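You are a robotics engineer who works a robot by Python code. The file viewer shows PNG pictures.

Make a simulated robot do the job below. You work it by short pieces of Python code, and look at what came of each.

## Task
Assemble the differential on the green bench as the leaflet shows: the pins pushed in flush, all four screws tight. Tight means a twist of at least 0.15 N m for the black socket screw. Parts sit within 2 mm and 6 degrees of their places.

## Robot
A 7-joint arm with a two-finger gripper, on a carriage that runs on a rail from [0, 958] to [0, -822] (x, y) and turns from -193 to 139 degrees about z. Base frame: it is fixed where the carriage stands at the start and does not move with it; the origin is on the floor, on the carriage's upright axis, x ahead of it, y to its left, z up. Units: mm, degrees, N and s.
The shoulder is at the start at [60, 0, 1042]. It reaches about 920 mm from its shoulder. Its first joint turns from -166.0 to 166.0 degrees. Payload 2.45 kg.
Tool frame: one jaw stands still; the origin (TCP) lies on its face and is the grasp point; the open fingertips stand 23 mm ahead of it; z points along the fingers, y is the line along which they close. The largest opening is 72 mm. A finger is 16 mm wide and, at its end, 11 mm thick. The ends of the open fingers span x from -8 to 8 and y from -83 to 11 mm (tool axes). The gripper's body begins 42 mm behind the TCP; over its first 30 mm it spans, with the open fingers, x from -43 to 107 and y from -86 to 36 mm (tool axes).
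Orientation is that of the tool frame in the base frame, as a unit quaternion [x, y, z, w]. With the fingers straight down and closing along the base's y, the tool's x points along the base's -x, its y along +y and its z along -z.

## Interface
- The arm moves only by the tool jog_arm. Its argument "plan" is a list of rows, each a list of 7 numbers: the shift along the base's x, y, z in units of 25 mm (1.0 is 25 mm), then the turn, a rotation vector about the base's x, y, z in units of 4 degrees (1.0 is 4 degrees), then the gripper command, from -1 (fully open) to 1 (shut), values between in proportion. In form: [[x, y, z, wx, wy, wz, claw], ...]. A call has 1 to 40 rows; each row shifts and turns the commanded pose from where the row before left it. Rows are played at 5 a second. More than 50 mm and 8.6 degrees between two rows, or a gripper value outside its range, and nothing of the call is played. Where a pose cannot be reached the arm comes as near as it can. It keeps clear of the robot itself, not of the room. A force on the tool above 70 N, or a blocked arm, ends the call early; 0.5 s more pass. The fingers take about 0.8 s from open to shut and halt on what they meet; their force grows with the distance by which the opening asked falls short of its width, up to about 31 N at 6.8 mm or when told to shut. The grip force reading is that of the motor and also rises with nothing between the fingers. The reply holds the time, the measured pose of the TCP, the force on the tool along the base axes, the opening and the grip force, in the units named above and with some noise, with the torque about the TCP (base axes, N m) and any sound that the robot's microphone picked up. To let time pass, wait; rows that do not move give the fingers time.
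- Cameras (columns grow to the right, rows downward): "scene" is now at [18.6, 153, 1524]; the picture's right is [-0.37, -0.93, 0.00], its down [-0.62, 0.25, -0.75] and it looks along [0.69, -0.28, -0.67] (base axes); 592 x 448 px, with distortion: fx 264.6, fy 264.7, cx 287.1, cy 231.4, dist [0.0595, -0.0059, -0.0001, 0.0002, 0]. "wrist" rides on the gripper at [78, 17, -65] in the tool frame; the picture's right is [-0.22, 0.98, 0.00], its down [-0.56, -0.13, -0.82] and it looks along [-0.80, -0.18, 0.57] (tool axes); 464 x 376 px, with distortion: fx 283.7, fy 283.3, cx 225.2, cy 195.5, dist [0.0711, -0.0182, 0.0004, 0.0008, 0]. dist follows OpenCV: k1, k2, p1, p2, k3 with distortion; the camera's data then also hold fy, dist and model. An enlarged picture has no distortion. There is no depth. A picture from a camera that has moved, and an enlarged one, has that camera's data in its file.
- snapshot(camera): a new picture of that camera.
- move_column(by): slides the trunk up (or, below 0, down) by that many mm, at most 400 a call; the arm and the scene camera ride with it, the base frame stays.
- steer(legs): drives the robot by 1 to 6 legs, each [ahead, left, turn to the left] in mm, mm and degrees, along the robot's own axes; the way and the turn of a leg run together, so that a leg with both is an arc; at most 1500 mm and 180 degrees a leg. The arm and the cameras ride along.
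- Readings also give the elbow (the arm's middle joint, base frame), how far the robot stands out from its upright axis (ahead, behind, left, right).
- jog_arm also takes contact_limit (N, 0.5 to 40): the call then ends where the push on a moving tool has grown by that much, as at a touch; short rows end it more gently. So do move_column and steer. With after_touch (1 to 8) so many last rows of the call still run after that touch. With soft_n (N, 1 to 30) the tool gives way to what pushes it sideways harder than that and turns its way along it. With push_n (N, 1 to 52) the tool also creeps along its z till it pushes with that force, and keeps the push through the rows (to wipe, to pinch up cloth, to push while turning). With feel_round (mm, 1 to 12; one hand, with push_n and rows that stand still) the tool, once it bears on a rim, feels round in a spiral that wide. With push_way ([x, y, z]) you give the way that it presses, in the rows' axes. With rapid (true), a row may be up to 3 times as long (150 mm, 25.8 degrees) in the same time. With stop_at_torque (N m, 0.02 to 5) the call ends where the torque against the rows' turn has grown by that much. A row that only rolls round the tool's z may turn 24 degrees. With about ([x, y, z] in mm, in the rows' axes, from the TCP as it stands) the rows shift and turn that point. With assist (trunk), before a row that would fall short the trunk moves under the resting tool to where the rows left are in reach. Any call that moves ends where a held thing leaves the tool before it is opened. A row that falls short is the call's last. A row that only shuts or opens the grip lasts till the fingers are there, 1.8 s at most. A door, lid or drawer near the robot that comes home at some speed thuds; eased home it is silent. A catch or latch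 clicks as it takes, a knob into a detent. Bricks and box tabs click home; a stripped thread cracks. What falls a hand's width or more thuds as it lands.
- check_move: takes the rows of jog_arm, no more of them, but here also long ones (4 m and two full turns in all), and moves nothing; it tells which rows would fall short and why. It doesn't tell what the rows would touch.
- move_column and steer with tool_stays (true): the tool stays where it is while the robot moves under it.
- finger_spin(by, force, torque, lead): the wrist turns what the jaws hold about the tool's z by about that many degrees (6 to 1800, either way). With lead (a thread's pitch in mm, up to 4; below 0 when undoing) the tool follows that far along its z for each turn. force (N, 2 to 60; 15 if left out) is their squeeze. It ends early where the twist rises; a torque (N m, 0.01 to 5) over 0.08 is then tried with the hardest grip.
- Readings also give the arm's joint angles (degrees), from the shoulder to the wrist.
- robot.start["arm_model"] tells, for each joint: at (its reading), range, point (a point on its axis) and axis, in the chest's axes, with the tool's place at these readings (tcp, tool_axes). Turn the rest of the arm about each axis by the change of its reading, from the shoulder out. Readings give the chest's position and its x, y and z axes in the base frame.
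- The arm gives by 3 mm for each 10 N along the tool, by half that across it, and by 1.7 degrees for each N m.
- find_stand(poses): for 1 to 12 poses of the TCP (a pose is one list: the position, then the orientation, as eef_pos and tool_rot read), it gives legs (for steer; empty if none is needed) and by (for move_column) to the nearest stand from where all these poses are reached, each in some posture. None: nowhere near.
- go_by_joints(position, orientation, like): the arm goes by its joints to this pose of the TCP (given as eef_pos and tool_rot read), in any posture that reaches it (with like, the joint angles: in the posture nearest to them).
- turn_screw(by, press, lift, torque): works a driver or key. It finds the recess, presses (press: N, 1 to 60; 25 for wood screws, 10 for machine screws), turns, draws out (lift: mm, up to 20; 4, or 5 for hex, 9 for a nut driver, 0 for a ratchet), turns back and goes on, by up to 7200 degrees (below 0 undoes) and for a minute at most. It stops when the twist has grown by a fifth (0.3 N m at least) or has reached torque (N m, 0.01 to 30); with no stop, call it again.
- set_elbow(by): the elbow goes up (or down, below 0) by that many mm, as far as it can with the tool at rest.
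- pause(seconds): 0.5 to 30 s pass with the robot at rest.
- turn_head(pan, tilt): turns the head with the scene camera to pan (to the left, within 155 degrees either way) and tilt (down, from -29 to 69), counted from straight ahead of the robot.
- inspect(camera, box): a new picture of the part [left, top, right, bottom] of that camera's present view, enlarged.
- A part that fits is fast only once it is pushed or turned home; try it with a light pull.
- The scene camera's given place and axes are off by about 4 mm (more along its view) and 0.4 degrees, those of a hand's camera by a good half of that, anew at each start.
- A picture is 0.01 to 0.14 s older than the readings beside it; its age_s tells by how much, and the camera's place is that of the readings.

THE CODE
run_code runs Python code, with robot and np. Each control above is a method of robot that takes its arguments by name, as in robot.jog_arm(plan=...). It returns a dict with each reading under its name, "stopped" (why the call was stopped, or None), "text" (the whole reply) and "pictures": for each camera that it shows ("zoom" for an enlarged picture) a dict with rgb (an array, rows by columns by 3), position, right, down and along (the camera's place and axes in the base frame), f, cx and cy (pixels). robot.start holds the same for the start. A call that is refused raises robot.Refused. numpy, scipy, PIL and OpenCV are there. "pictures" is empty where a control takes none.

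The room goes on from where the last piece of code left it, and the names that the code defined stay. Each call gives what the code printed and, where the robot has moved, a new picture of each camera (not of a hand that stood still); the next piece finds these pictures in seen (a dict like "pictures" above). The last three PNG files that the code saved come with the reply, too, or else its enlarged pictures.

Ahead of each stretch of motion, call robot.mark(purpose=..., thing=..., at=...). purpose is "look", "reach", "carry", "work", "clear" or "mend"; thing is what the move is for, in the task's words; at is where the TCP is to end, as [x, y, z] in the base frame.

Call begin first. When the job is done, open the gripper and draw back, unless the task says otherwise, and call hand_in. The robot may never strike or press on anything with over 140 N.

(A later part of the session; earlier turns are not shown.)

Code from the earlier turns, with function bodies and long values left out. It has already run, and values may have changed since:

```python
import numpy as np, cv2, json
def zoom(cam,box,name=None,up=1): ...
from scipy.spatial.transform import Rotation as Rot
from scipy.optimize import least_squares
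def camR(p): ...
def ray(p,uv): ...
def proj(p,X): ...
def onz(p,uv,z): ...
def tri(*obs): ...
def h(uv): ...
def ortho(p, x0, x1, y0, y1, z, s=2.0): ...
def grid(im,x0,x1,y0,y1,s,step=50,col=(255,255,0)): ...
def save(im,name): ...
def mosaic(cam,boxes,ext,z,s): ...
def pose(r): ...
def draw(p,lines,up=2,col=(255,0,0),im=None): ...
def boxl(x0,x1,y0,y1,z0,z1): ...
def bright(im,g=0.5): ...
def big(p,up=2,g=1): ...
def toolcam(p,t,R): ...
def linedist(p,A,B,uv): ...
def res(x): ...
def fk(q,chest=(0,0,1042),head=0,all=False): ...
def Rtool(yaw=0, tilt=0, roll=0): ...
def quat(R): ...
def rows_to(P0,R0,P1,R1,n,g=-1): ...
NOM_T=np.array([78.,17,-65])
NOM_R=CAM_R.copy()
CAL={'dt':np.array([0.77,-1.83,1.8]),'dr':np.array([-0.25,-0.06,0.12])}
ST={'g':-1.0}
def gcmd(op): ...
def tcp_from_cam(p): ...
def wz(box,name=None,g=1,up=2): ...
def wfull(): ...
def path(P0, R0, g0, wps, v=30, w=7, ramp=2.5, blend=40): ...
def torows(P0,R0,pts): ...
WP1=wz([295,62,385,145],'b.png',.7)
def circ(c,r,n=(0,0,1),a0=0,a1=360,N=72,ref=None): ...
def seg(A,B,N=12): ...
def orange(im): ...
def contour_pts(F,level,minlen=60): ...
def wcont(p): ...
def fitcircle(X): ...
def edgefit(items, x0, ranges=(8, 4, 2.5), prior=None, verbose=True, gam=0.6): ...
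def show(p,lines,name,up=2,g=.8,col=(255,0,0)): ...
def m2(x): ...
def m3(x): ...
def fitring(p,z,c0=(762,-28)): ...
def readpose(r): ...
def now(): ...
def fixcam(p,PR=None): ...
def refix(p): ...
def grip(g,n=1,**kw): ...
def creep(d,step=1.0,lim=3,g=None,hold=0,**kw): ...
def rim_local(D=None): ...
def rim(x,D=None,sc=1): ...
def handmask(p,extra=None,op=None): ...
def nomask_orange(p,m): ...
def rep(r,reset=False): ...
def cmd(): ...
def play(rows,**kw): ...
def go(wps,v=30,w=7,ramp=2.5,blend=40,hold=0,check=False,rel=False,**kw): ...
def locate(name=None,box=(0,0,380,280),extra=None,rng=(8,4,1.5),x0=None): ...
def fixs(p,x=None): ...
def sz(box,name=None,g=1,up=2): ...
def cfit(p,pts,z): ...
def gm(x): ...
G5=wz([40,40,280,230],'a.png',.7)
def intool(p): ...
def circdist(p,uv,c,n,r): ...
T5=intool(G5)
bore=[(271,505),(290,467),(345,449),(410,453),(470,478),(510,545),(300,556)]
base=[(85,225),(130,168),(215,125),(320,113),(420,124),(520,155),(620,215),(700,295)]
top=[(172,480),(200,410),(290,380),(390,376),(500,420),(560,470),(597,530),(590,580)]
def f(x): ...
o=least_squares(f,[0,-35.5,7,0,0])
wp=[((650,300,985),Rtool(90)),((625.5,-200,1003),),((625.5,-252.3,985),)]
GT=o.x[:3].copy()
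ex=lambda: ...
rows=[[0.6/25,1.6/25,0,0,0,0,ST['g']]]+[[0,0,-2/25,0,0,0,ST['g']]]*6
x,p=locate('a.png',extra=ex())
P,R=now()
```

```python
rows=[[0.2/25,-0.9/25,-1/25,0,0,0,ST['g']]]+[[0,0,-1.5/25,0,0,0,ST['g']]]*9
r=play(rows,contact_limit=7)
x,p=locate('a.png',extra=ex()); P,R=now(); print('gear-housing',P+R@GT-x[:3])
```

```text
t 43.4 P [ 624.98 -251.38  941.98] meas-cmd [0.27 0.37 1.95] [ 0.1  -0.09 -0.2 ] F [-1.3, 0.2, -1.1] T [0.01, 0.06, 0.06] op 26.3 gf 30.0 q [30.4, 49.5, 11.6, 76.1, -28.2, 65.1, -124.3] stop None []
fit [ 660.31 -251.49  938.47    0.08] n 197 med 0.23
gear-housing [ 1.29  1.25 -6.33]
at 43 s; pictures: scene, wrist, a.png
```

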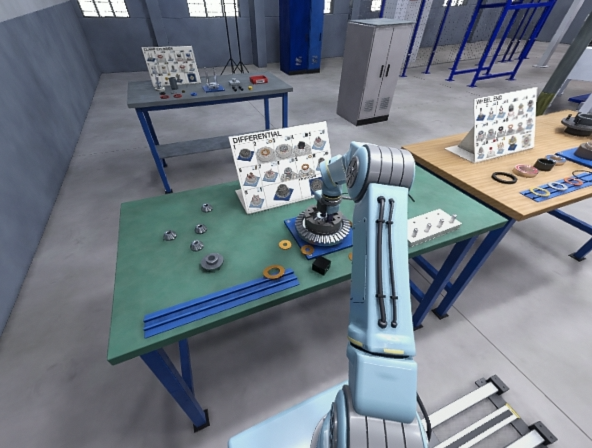

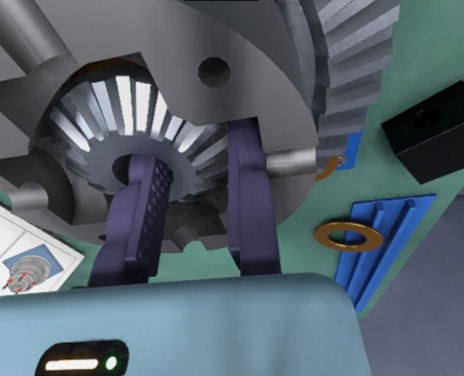

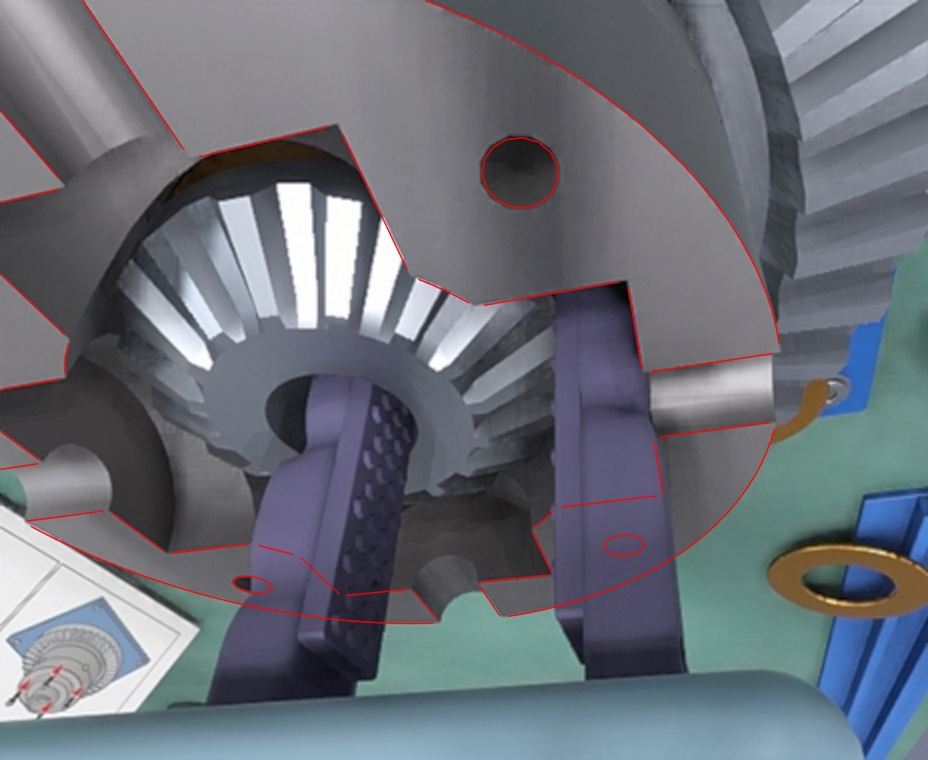

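```python
robot.mark(purpose='clear',thing='lower side gear',at=[625,-252,985])
r=grip(gcmd(30.5))
p=wz([40,30,280,230],'b.png',.7)
P,R=cmd()
r=go([(P+[0.3,0,40],)],v=14,ramp=1.5)
x,p=locate(None)
p=wz([40,0,280,180]); 
xg=edgefit([(p,lambda y:[circ(y[:3],11.8,N=40)])],[x[0],x[1],x[2]-15],(12,5,2)); print(xg-x[:3])
show(p,[circ(xg,11.8),circ(xg,20.9)],'a.png')
```

```text
t 44.0 P [ 624.6  -251.79  940.87] meas-cmd [-0.26 -0.21  0.21] [ 0.09 -0.02 -0.12] F [-1.8, -2.1, 0.3] T [-0.02, 0.04, -0.04] op 31.0 gf 1.5 q [30.5, 49.6, 11.6, 76.1, -28.2, 64.9, -124.4] stop None ['mean force: [-1.46, -0.73, -0.18]']
t 45.5 P [ 623.8  -251.03  979.61] meas-cmd [-1.58  0.78 -1.41] [ 0.16 -0.11 -0.05] F [-0.2, 0.3, -0.3] T [0.0, 0.0, -0.01] op 30.7 gf 0.0 q [30.6, 46.7, 11.9, 74.7, -29.1, 70.1, -126.7] stop None []
fit [ 660.65 -251.42  938.96    0.07] n 255 med 0.02
fit [ 660.55 -252.4   924.57] n 40 med 0.01
[ -0.1   -0.98 -14.39]
at 45 s; pictures: scene, wrist, b.png, a.png
```

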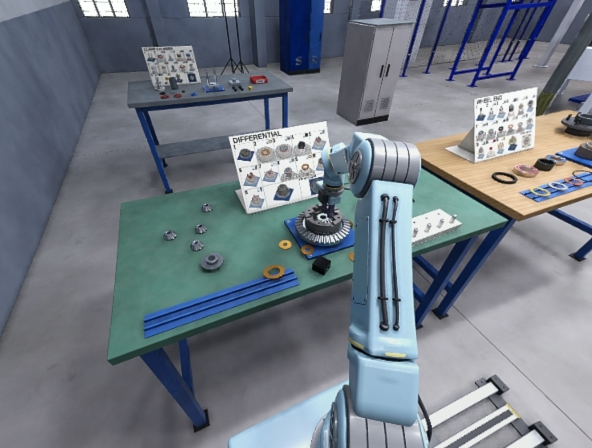

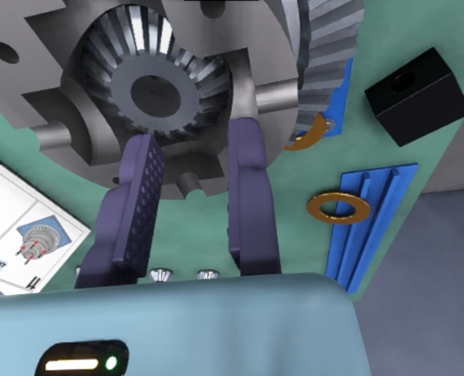

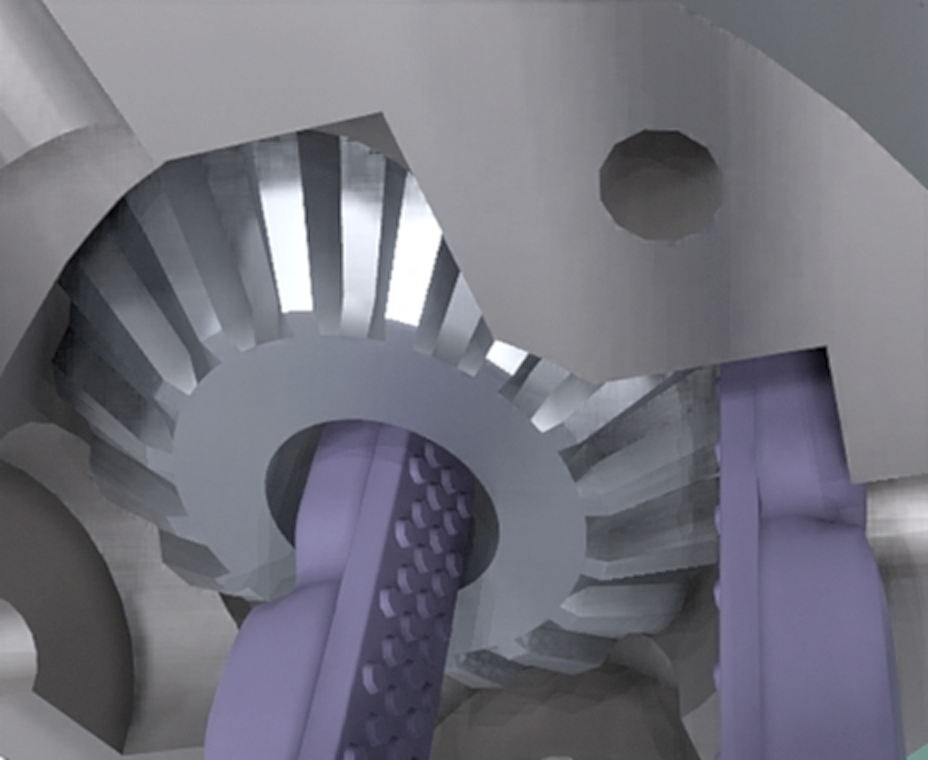

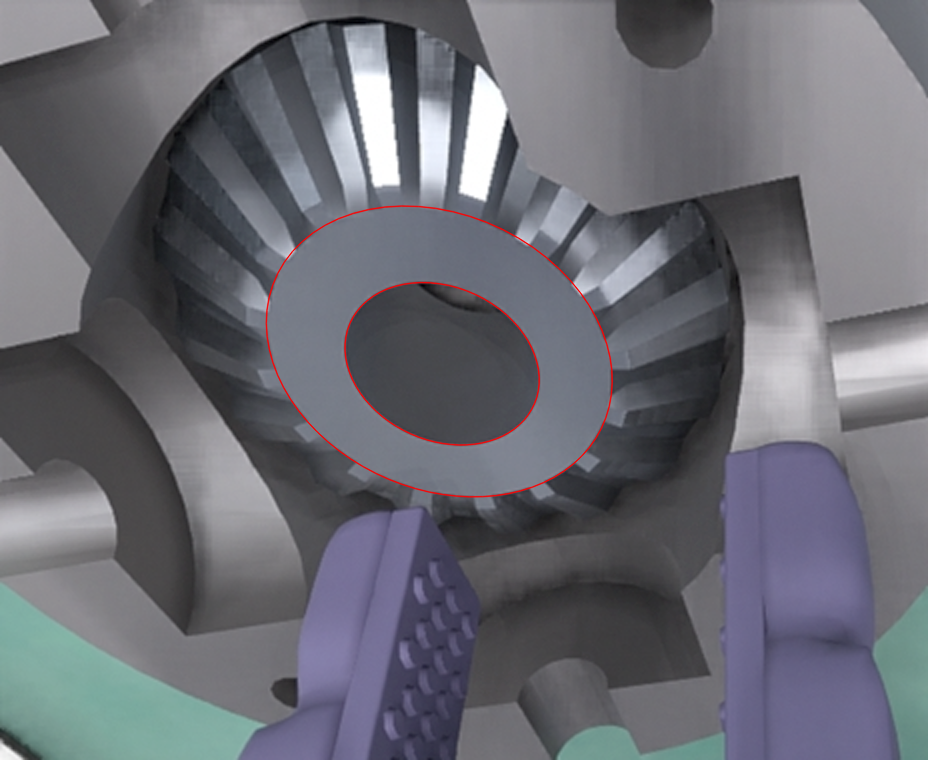

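```python
HC=np.array([660.6,-251.8,938.7,0.2])
B2=wz([350,30,464,160],'a.png',.45)
SG=sz([295,130,375,235],'b.png',.7)
P,R=now()
L=[P+l@R.T for l in boxl(-43,107,-86,36,-72,-42)+boxl(-8,8,0,11,0,23)]
show(SG,L,'c.png',g=.7)
```

```text
at 45 s; pictures: a.png, b.png, c.png
```

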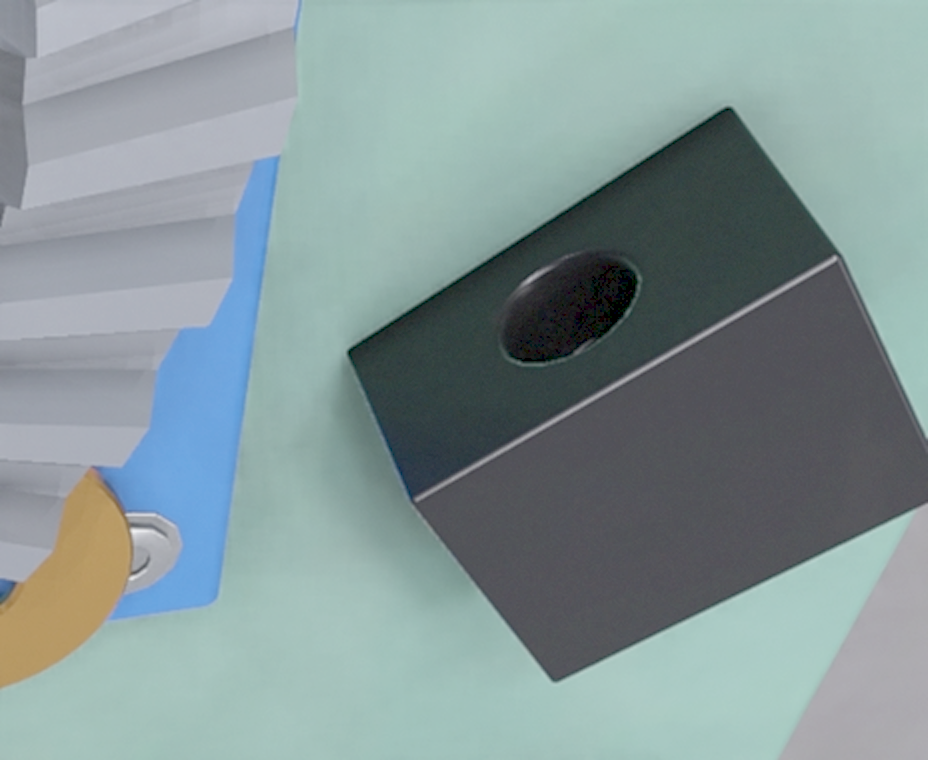

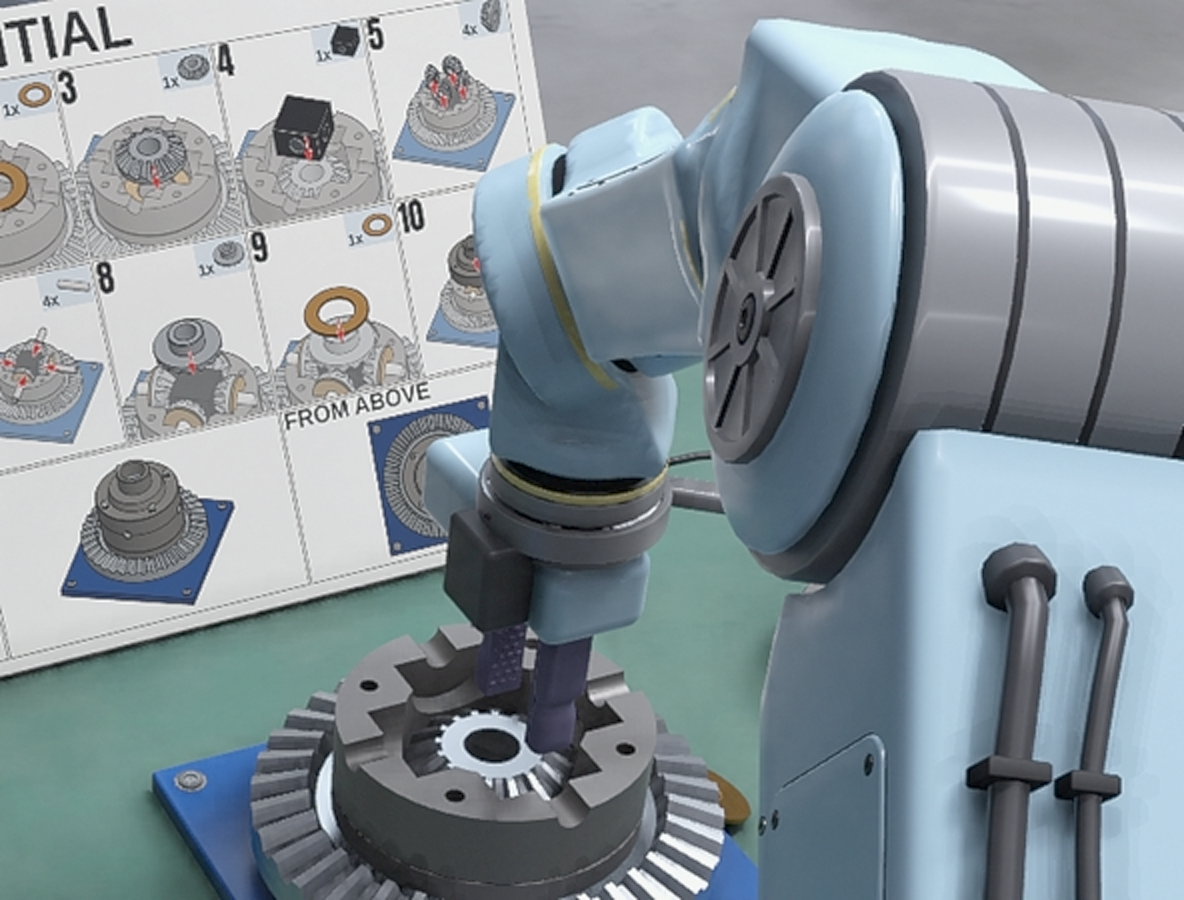

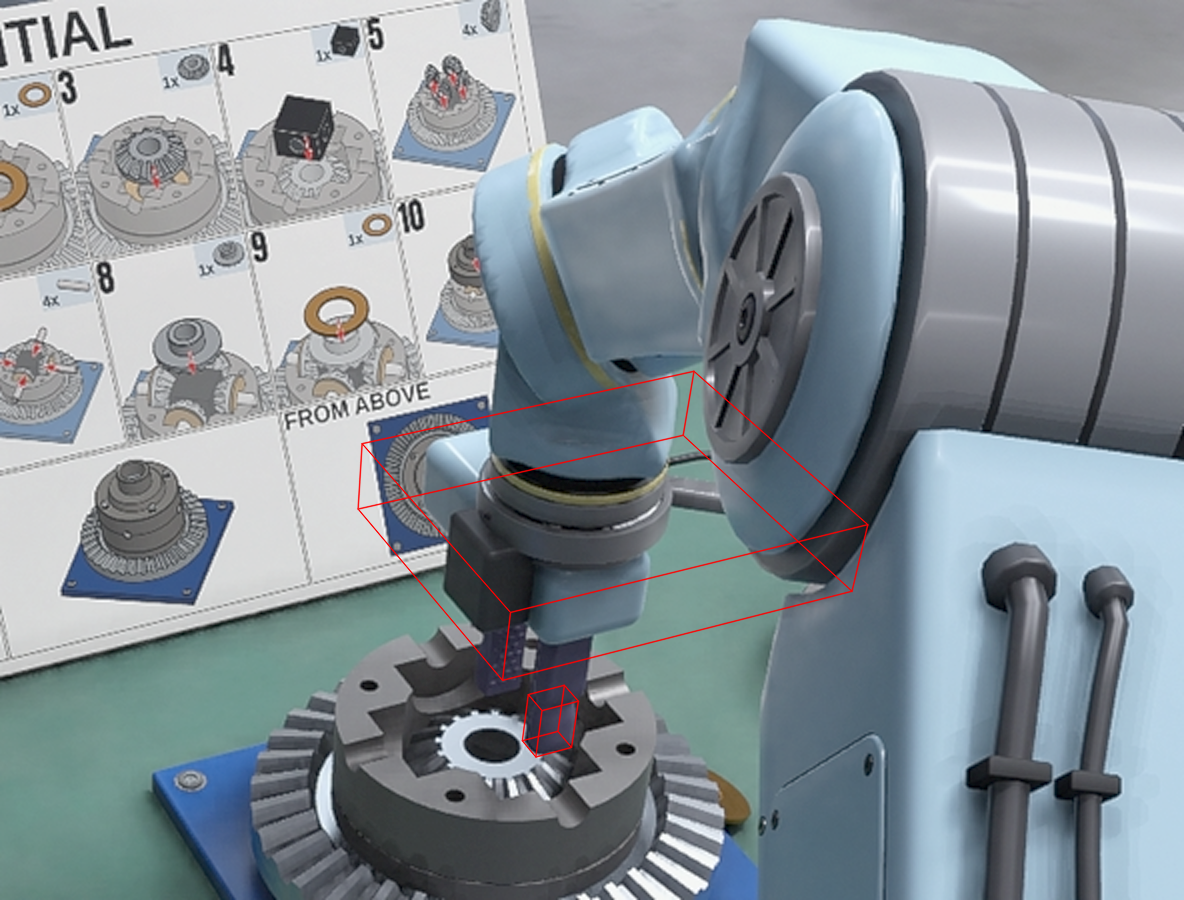

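```python
print(onz(B2,h([(347,353),(731,106)]),850)); 
def blk(x):
    a,hh=x[4]/2,x[5]; Q=Rot.from_euler('z',x[3],degrees=True).as_matrix()
    return np.array([[sx*a,sy*a,z] for z in(0,hh) for sx,sy in((1,1),(-1,1),(-1,-1),(1,-1))])@Q.T+x[:3]
def f(x):
    C=blk(np.r_[x[0],x[1],850,x[2:]])
    return np.r_[(proj(B2,C[[3,2,7,6,4]])-h([(347,353),(731,106),(414,500),(838,257),(555,682)])).ravel()]
o=least_squares(f,[503,-168,33,44.5,29.5]);print(o.x,o.fun)
BK=o.x.copy(); yawb=BK[2]
Rb=Rtool(yawb); tcp=np.r_[BK[:2],0]+Rb[:,1]*(BK[3]/2+2.5)
robot.mark(purpose='reach',thing='block',at=[tcp[0],tcp[1],886])
r=go([((580,-215,995),Rtool(70)),(tcp+[0,0,945],Rb,gcmd(53)),(tcp+[0,0,915],)],v=25)
B3=wz([40,10,280,220],'a.png',.45)
```

```text
[[ 535.48 -173.53  850.  ]
 [ 498.09 -198.74  850.  ]]
[ 504.33 -167.53   33.79   44.75   28.99] [ 0.56 -0.57 -0.67  0.82 -0.66  0.18  0.57 -0.63  0.21  0.23]
t 48.4 P [ 491.48 -146.01  916.87] meas-cmd [1.23 1.05 2.34] [-0.35 -0.12 -0.05] F [-0.7, 0.3, 0.1] T [0.01, -0.01, 0.0] op 53.3 gf 0.0 q [18.0, 33.7, -1.0, 115.8, -8.4, 35.2, -62.2] stop None []
at 48 s; pictures: scene, wrist, a.png
```

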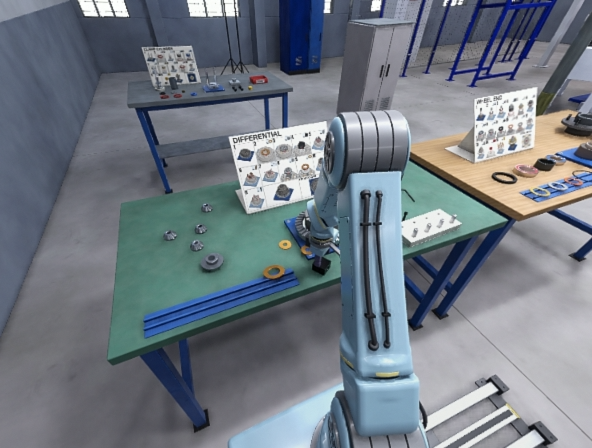

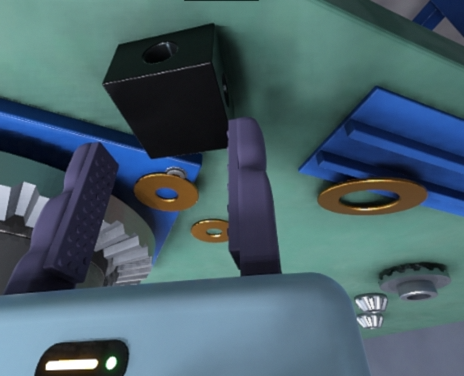

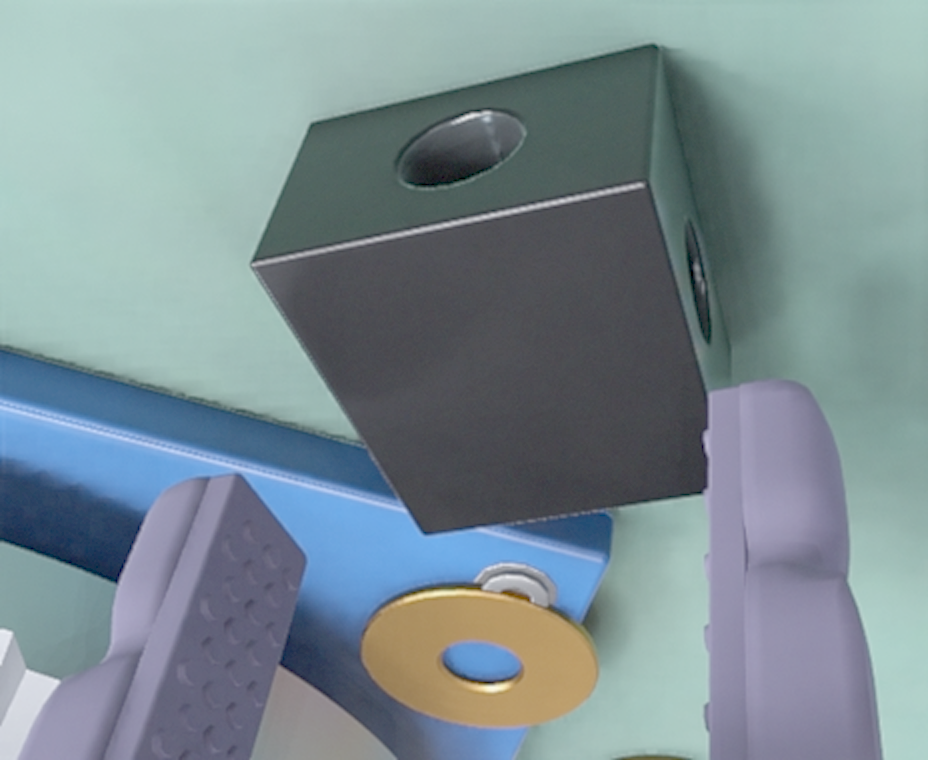

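```python
WSa=wz([125,160,245,255]); WLa=wz([310,160,440,235]); 
def f(x):
    C=blk(np.r_[x[0],x[1],850,x[2:]])
    return np.r_[(proj(B3,C[[2,1,6,5,7]])-h([(311,123),(658,43),(249,264),(648,183),(425,536)])).ravel()]
o=least_squares(f,BK);print(o.x,o.fun)
BK=o.x.copy(); Rb=Rtool(BK[2]); tcp=np.r_[BK[:2],0]+Rb[:,1]*(BK[3]/2+1.8)
r=go([(tcp+[0,0,903],Rb),(tcp+[0,0,886],Rb)],v=12,ramp=1.5,blend=5,contact_limit=8)
r=play([[0,0,0,0,0,0,gcmd(o)] for o in (48,44,40,37,37)])
robot.mark(purpose='carry',thing='block',at=[660.6,-229.5,960])
P,R=cmd()
r=go([(P+[0,0,40],)],v=20,ramp=1.5)
B4=wz([20,40,280,260],'a.png',.45)
```

```text
[ 504.9  -167.32   33.73   44.47   29.4 ] [-0.2  -0.07 -0.2  -0.03  0.67  0.11  0.04 -0.31 -0.47  0.41]
t 50.2 P [ 491.14 -147.65  885.72] meas-cmd [-0.52 -0.41 -0.35] [-0.3  -0.1   0.06] F [-1.0, 0.4, -0.5] T [-0.04, 0.04, 0.01] op 53.3 gf 0.1 q [18.3, 37.6, -0.7, 116.1, -7.2, 30.3, -60.9] stop None []
t 51.9 P [ 491.62 -148.24  885.23] meas-cmd [ 0.19 -1.06 -0.9 ] [ 0.26 -0.18  0.11] F [0.6, 0.3, 0.6] T [0.0, 0.01, 0.01] op 45.0 gf 30.1 q [19.0, 37.6, -0.1, 116.1, -6.9, 30.3, -61.4] stop None ['mean force: [0.21, -0.22, 0.04]']
t 53.1 P [ 492.04 -146.86  924.89] meas-cmd [ 0.67  0.86 -1.16] [-0.08  0.05  0.11] F [-0.4, -0.3, -4.0] T [0.06, 0.03, 0.01] op 45.0 gf 30.6 q [17.3, 33.0, -1.9, 115.1, -7.6, 37.1, -64.0] stop None []
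at 53 s; pictures: scene, wrist, a.png
```

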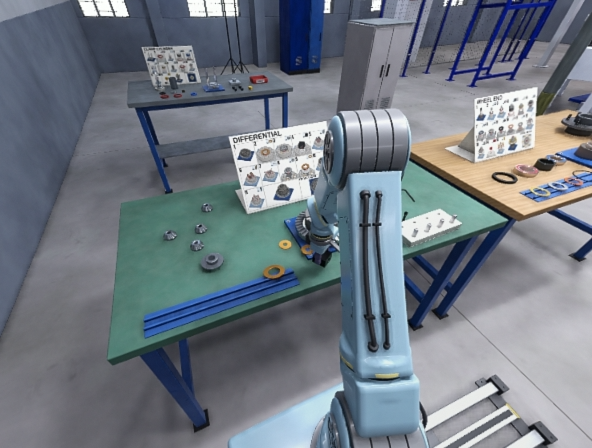

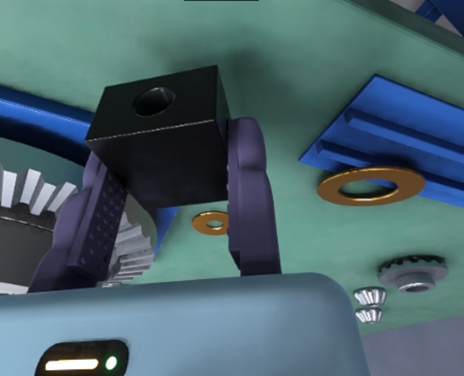

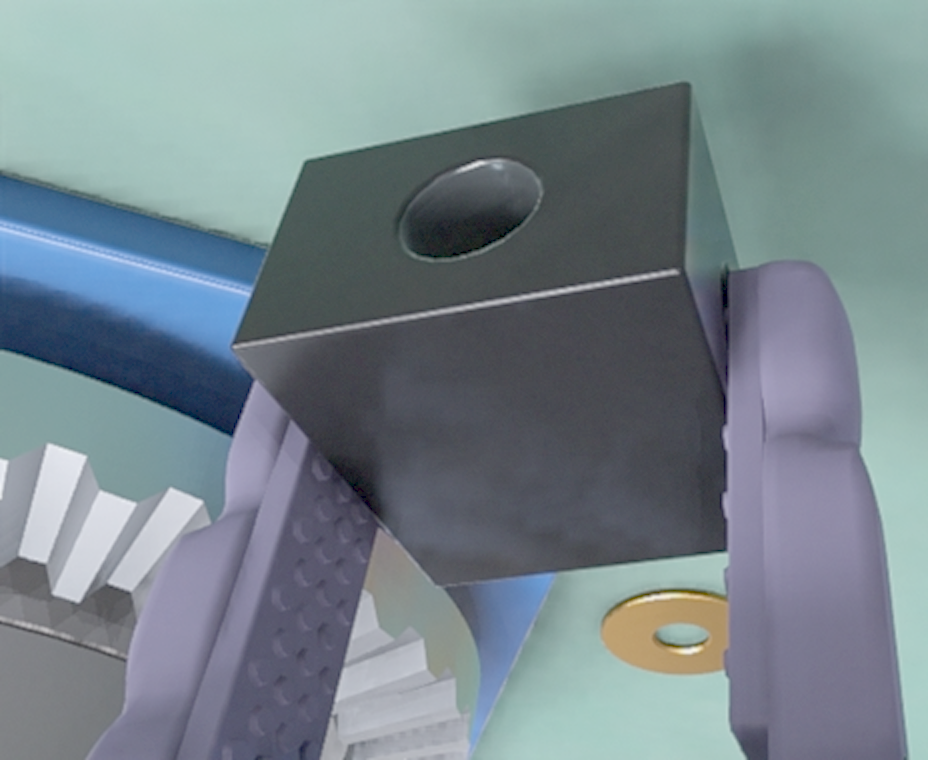

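```python
T4=intool(B4)
def blkT(x,a=44.8,hh=29.6):
    Q=Rot.from_rotvec(np.radians(x[3:6])).as_matrix()
    return np.array([[sx*a/2,sy*a/2,z] for z in(hh/2,-hh/2) for sx,sy in((1,1),(1,-1),(-1,-1),(-1,1))])@Q.T+x[:3]
def f(x): return (proj(T4,blkT(x)[[1,0,5,4,6]])-h([(304,161),(691,81),(231,346),(683,270),(439,586)])).ravel()
o=least_squares(f,[0,-22.5,21,0,0,0]);print(o.x,o.fun); BT=o.x.copy()
Rp=Rtool(HC[3]); tcp=np.r_[HC[:2],0]-Rp@np.r_[BT[:2],0]
r=go([((520,-160,990),Rtool(25)),(tcp+[-20,0,1000],Rp),(tcp+[0,0,990],Rp),(tcp+[0,0,968],Rp)],v=25,blend=25)
exb=lambda:[blkT(BT,47,32)@now()[1].T+now()[0]]
def relblock():
    x,p=locate('a.png',extra=exb()); P,R=now(); Rb=R@Rot.from_rotvec(np.radians(BT[3:])).as_matrix()
    d=P+R@BT[:3]-x[:3]; yaw=np.degrees(np.arctan2(-Rb[0,1],Rb[1,1]))-x[3]; print('block-housing',d,'yaw',yaw); return d,yaw
d,yw=relblock()
```

```text
[  0.09 -23.06  21.27  -0.16   0.37  -0.07] [ 0.77 -0.52 -0.39 -0.36  0.24  0.68 -0.03 -0.11 -0.7   0.3 ]
t 56.0 P [ 661.47 -227.39  967.91] meas-cmd [ 1.07  1.69 -0.11] [ 0.06 -0.42 -0.08] F [0.7, 0.0, -3.3] T [0.04, 0.04, 0.02] op 45.0 gf 30.2 q [15.6, 51.0, -10.1, 67.6, -11.1, 72.8, -46.8] stop None []
fit [ 660.5  -253.2   938.52    0.07] n 217 med 0.21
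block-housing [1.07 2.78 8.09] yaw 0.12110638089227757
at 56 s; pictures: scene, wrist, a.png
```

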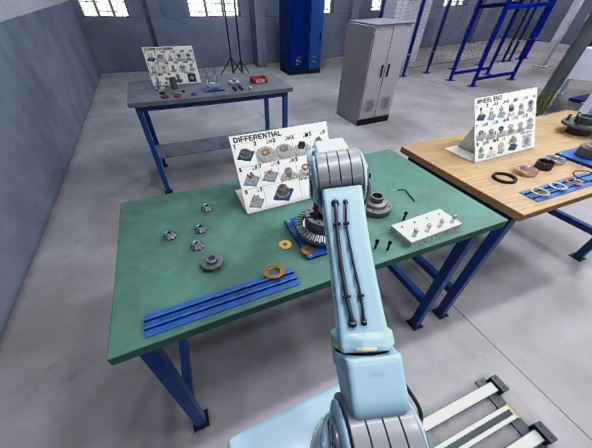

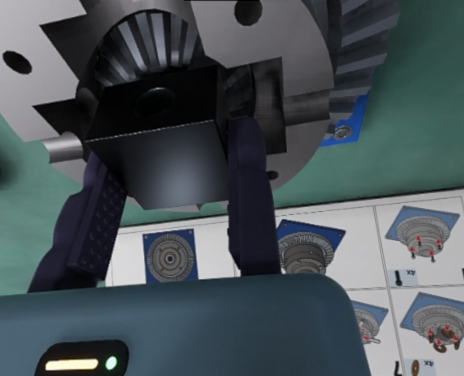

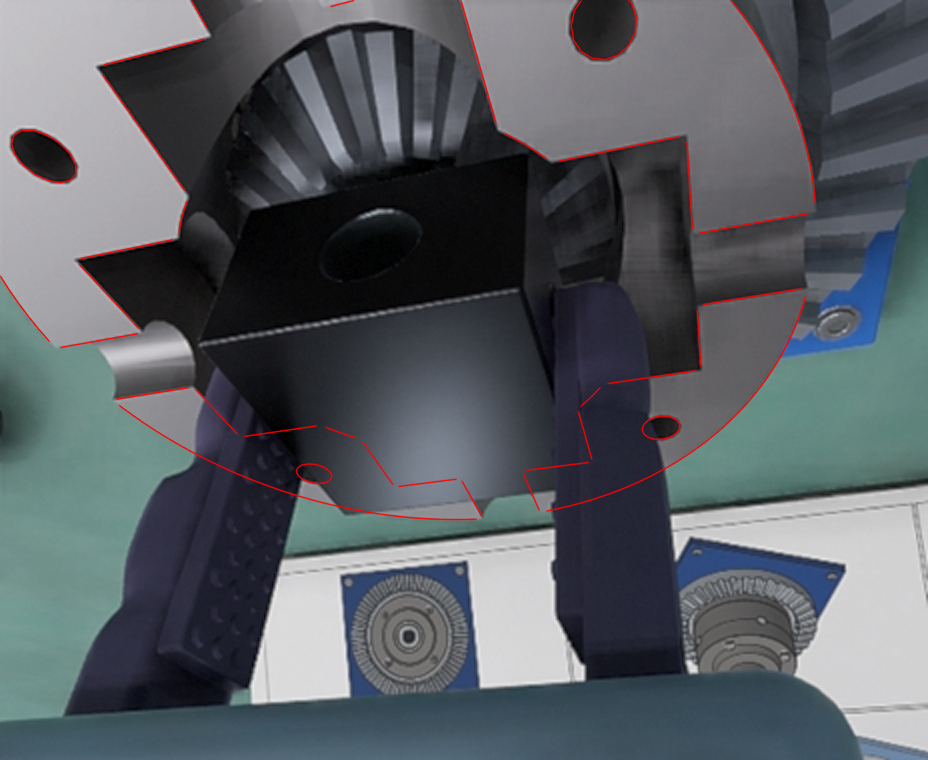

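```python
r=creep((-1.0,-2.2,-5.3),2,None,hold=1)
d,yw=relblock()
```

```text
t 57.0 P [ 660.31 -231.13  961.33] meas-cmd [ 0.67 -0.55 -1.7 ] [ 0.04 -0.31 -0.05] F [0.6, 0.0, -4.3] T [0.06, 0.0, 0.02] op 45.0 gf 30.8 q [16.1, 51.5, -10.0, 67.7, -10.8, 72.0, -46.9] stop None []
fit [ 660.45 -252.41  938.35    0.07] n 267 med 0.02
block-housing [-0.04 -1.76  1.69] yaw 0.13508364638046527
at 57 s; pictures: scene, wrist, a.png
```

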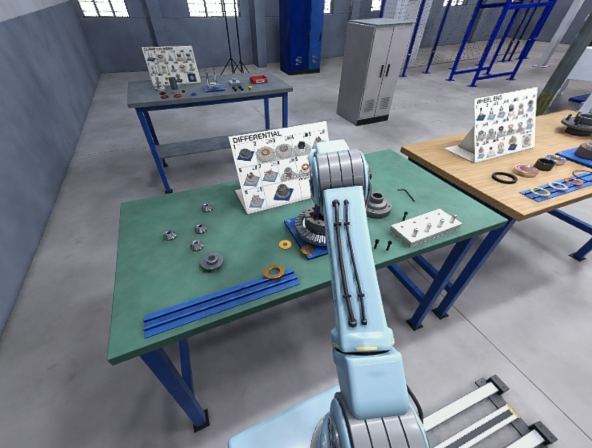

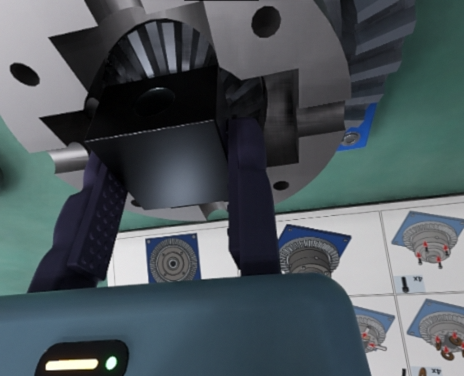

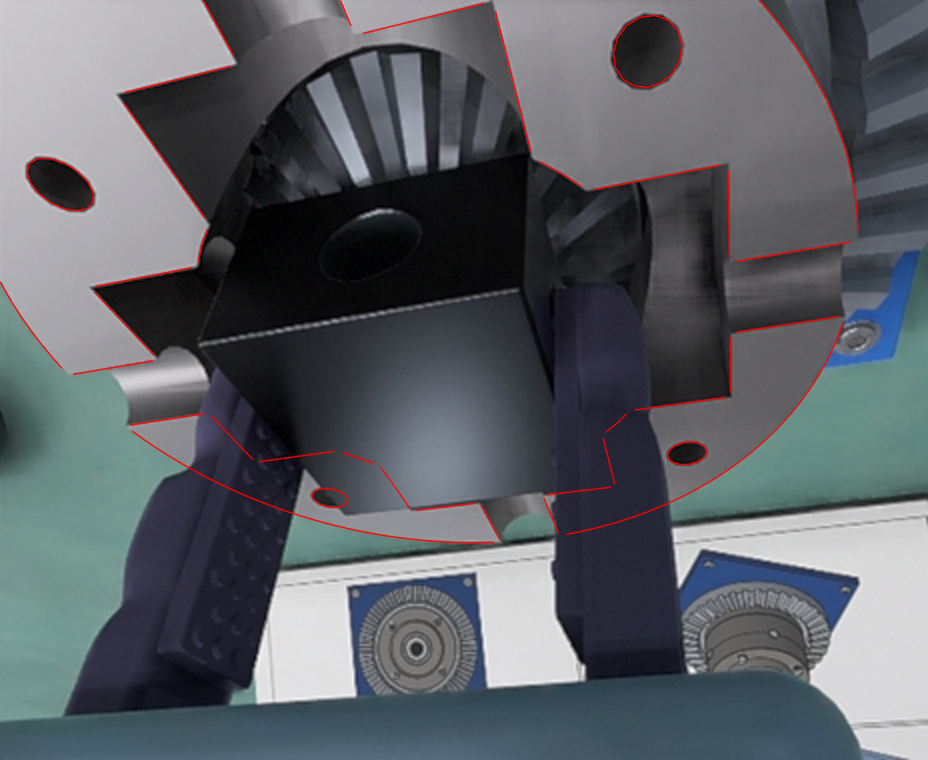

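```python
r=creep((0,1.6,-0.5),0.3,None,hold=1)
d,yw=relblock()
```

```text
t 58.6 P [ 660.55 -228.81  961.64] meas-cmd [ 0.85  0.45 -0.36] [ 0.02 -0.29 -0.02] F [-0.1, -0.1, -4.4] T [0.07, 0.02, 0.0] op 45.0 gf 30.7 q [15.9, 51.3, -10.0, 68.2, -10.7, 71.7, -46.7] stop None []
fit [ 661.11 -252.48  938.85    0.09] n 265 med 0.03
block-housing [-0.44  0.62  1.51] yaw 0.14029755090664497
at 59 s; pictures: scene, wrist, a.png
```

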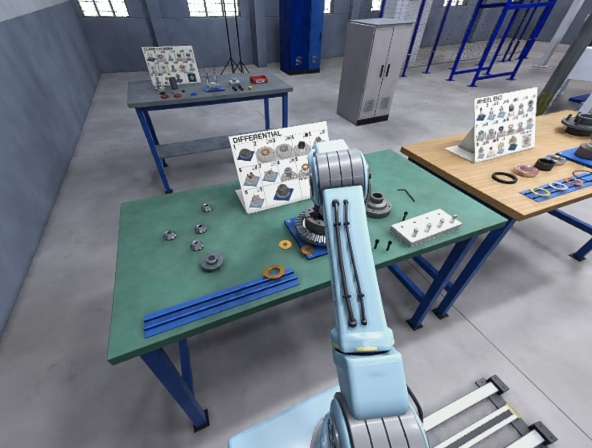

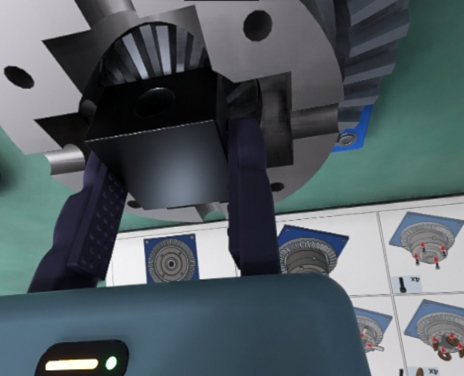

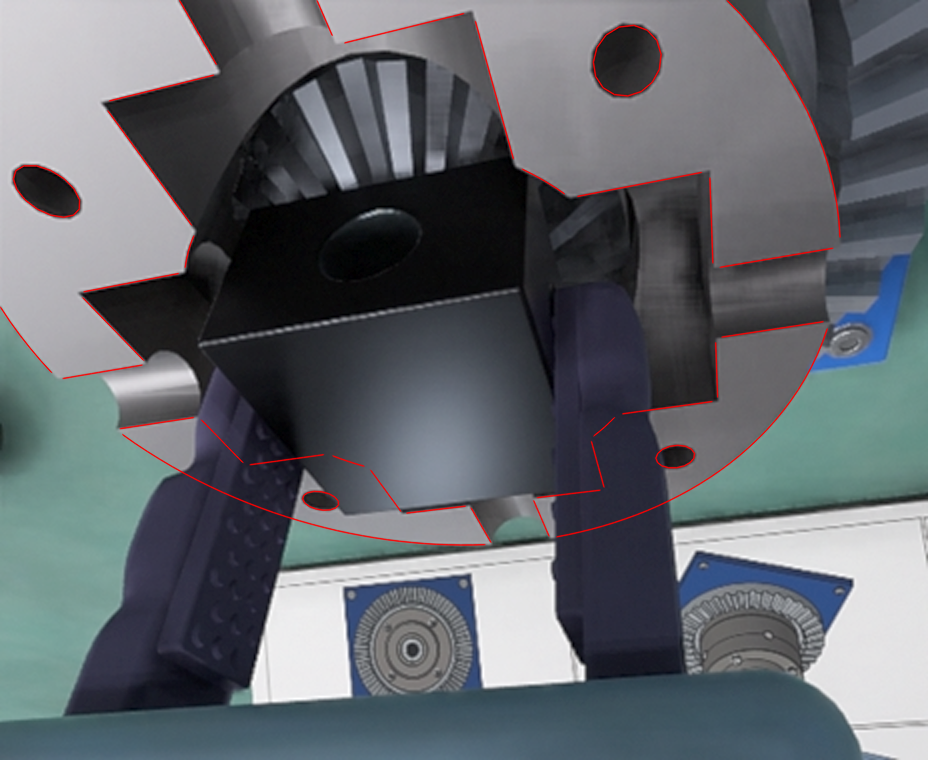

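```python
r=creep((0.3,-0.3,-3.2),0.5,4,hold=1)
d,yw=relblock()
```

```text
t 60.6 P [ 660.05 -229.54  959.16] meas-cmd [-0.25 -0.14  0.49] [-0.02 -0.23 -0.04] F [0.3, -0.5, -2.1] T [0.04, 0.01, 0.0] op 45.0 gf 30.4 q [15.9, 51.5, -10.0, 68.2, -10.7, 71.5, -46.7] stop stopped in row 7: the force on the tool changed by as much as was asked; the commanded pose now lies on the row's line, as far along as the tool got []
fit [ 660.59 -252.47  938.4     0.08] n 267 med 0.19
block-housing [-0.43 -0.13 -0.5 ] yaw 0.13390705523397814
at 61 s; pictures: scene, wrist, a.png
```

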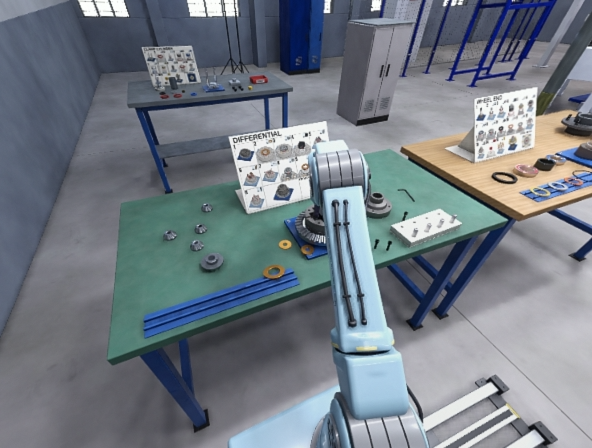

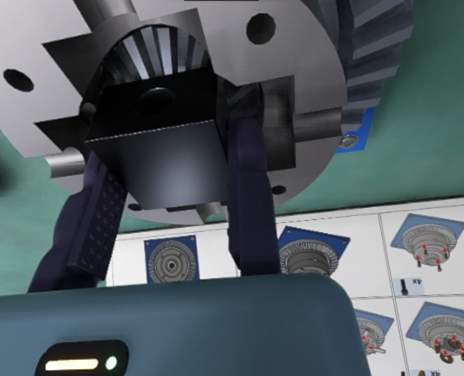

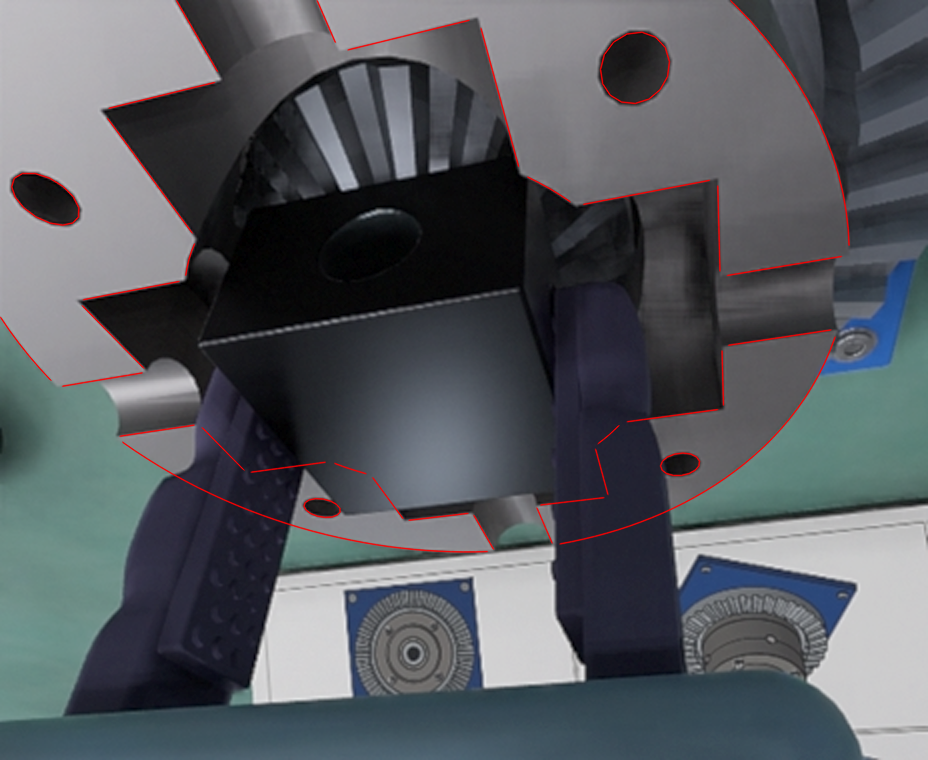

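```python
robot.mark(purpose='clear',thing='block',at=[660,-226,1000])
rows=[[0,0,0,0,0,0,gcmd(47)],[0,0,0,0,0,0,gcmd(54)],[0,1.5/25,0,0,0,0,gcmd(54)],[0,1.5/25,3/25,0,0,0,gcmd(54)],[0,0,10/25,0,0,0,gcmd(54)],[0,0,16/25,0,0,0,gcmd(54)],[0,0,10/25,0,0,0,gcmd(54)]]
r=play(rows)
x,p=locate(None); 
def blkW(y,a=44.8): 
    Q=Rot.from_euler('z',y[3],degrees=True).as_matrix(); c=np.array([[1,1,0],[-1,1,0],[-1,-1,0],[1,-1,0.]])*a/2@Q.T+y[:3]
    return [seg(c[i]*.9+.1*c[(i+1)%4],c[i]*.1+.9*c[(i+1)%4]) for i in range(4)]
p=wz([40,0,300,200]);p['mask']=handmask(p)
y=edgefit([(p,blkW)],[x[0],x[1],x[2]+14.5,0],(8,4,2),gam=.4);print(y-x); show(p,blkW(y),'a.png',g=.45)
# pinion shape
base=[(118,390),(160,260),(280,150),(420,90),(540,76),(660,100),(740,160)]
cb=cfit(WP1,base,850);print('base',cb)
tips=[(585,381),(627,392),(708,423),(724,445),(736,518),(729,548),(679,620),(648,650),(560,700),(525,713),(427,725),(388,720),(315,691),(297,672),(274,610),(276,580),(317,502),(343,477),(433,413),(477,397)]
for z in(870,872,874): print(z,cfit(WP1,tips,z),cfit(WP1,[(372,590),(410,510),(530,464),(610,485),(633,535),(590,615),(470,657),(400,640)],z),cfit(WP1,[(385,580),(430,625),(470,637),(560,610),(610,550),(607,500)],z-.8))
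for z in (853,854,855,856): print(z,cfit(WP1,[(150,355),(246,243),(304,201),(461,132),(530,122),(680,141),(727,168)],z),cfit(WP1,[(181,347),(219,303),(356,203),(423,176),(589,151),(652,157)],z))
```

```text
t 62.4 P [ 658.87 -226.07  999.51] meas-cmd [-1.47  0.59  1.68] [0.09 0.51 0.02] F [0.1, -0.1, 0.2] T [0.01, -0.01, 0.01] op 54.4 gf 0.0 q [15.6, 48.9, -10.4, 65.9, -13.3, 78.1, -48.3] stop None []
fit [ 661.05 -252.9   937.66    0.21] n 294 med 0.01
fit [ 660.1  -252.79  952.6     0.08] n 43 med 0.08
[-0.94  0.12 14.95 -0.14]
base (array([811.94,  72.31,  21.68]), 0.27)
870 (array([813.15,  72.9 ,  14.55]), 0.13) (array([813.08,  72.88,   8.21]), 0.21) (array([813.07,  72.97,   7.17]), 0.23)
872 (array([811.23,  72.25,  14.33]), 0.12) (array([811.17,  72.23,   8.09]), 0.21) (array([811.17,  72.32,   7.06]), 0.22)
874 (array([809.32,  71.6 ,  14.12]), 0.12) (array([809.25,  71.58,   7.97]), 0.21) (array([809.26,  71.67,   6.96]), 0.22)
853 (array([814.68,  73.37,  22.7 ]), 0.08) (array([817.35,  74.26,  23.14]), 0.05)
854 (array([813.82,  73.08,  22.55]), 0.08) (array([816.47,  73.96,  22.98]), 0.05)
855 (array([812.96,  72.79,  22.4 ]), 0.08) (array([815.59,  73.67,  22.83]), 0.05)
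856 (array([812.1 ,  72.5 ,  22.25]), 0.08) (array([814.71,  73.37,  22.68]), 0.05)
at 62 s; pictures: scene, wrist, a.png
```

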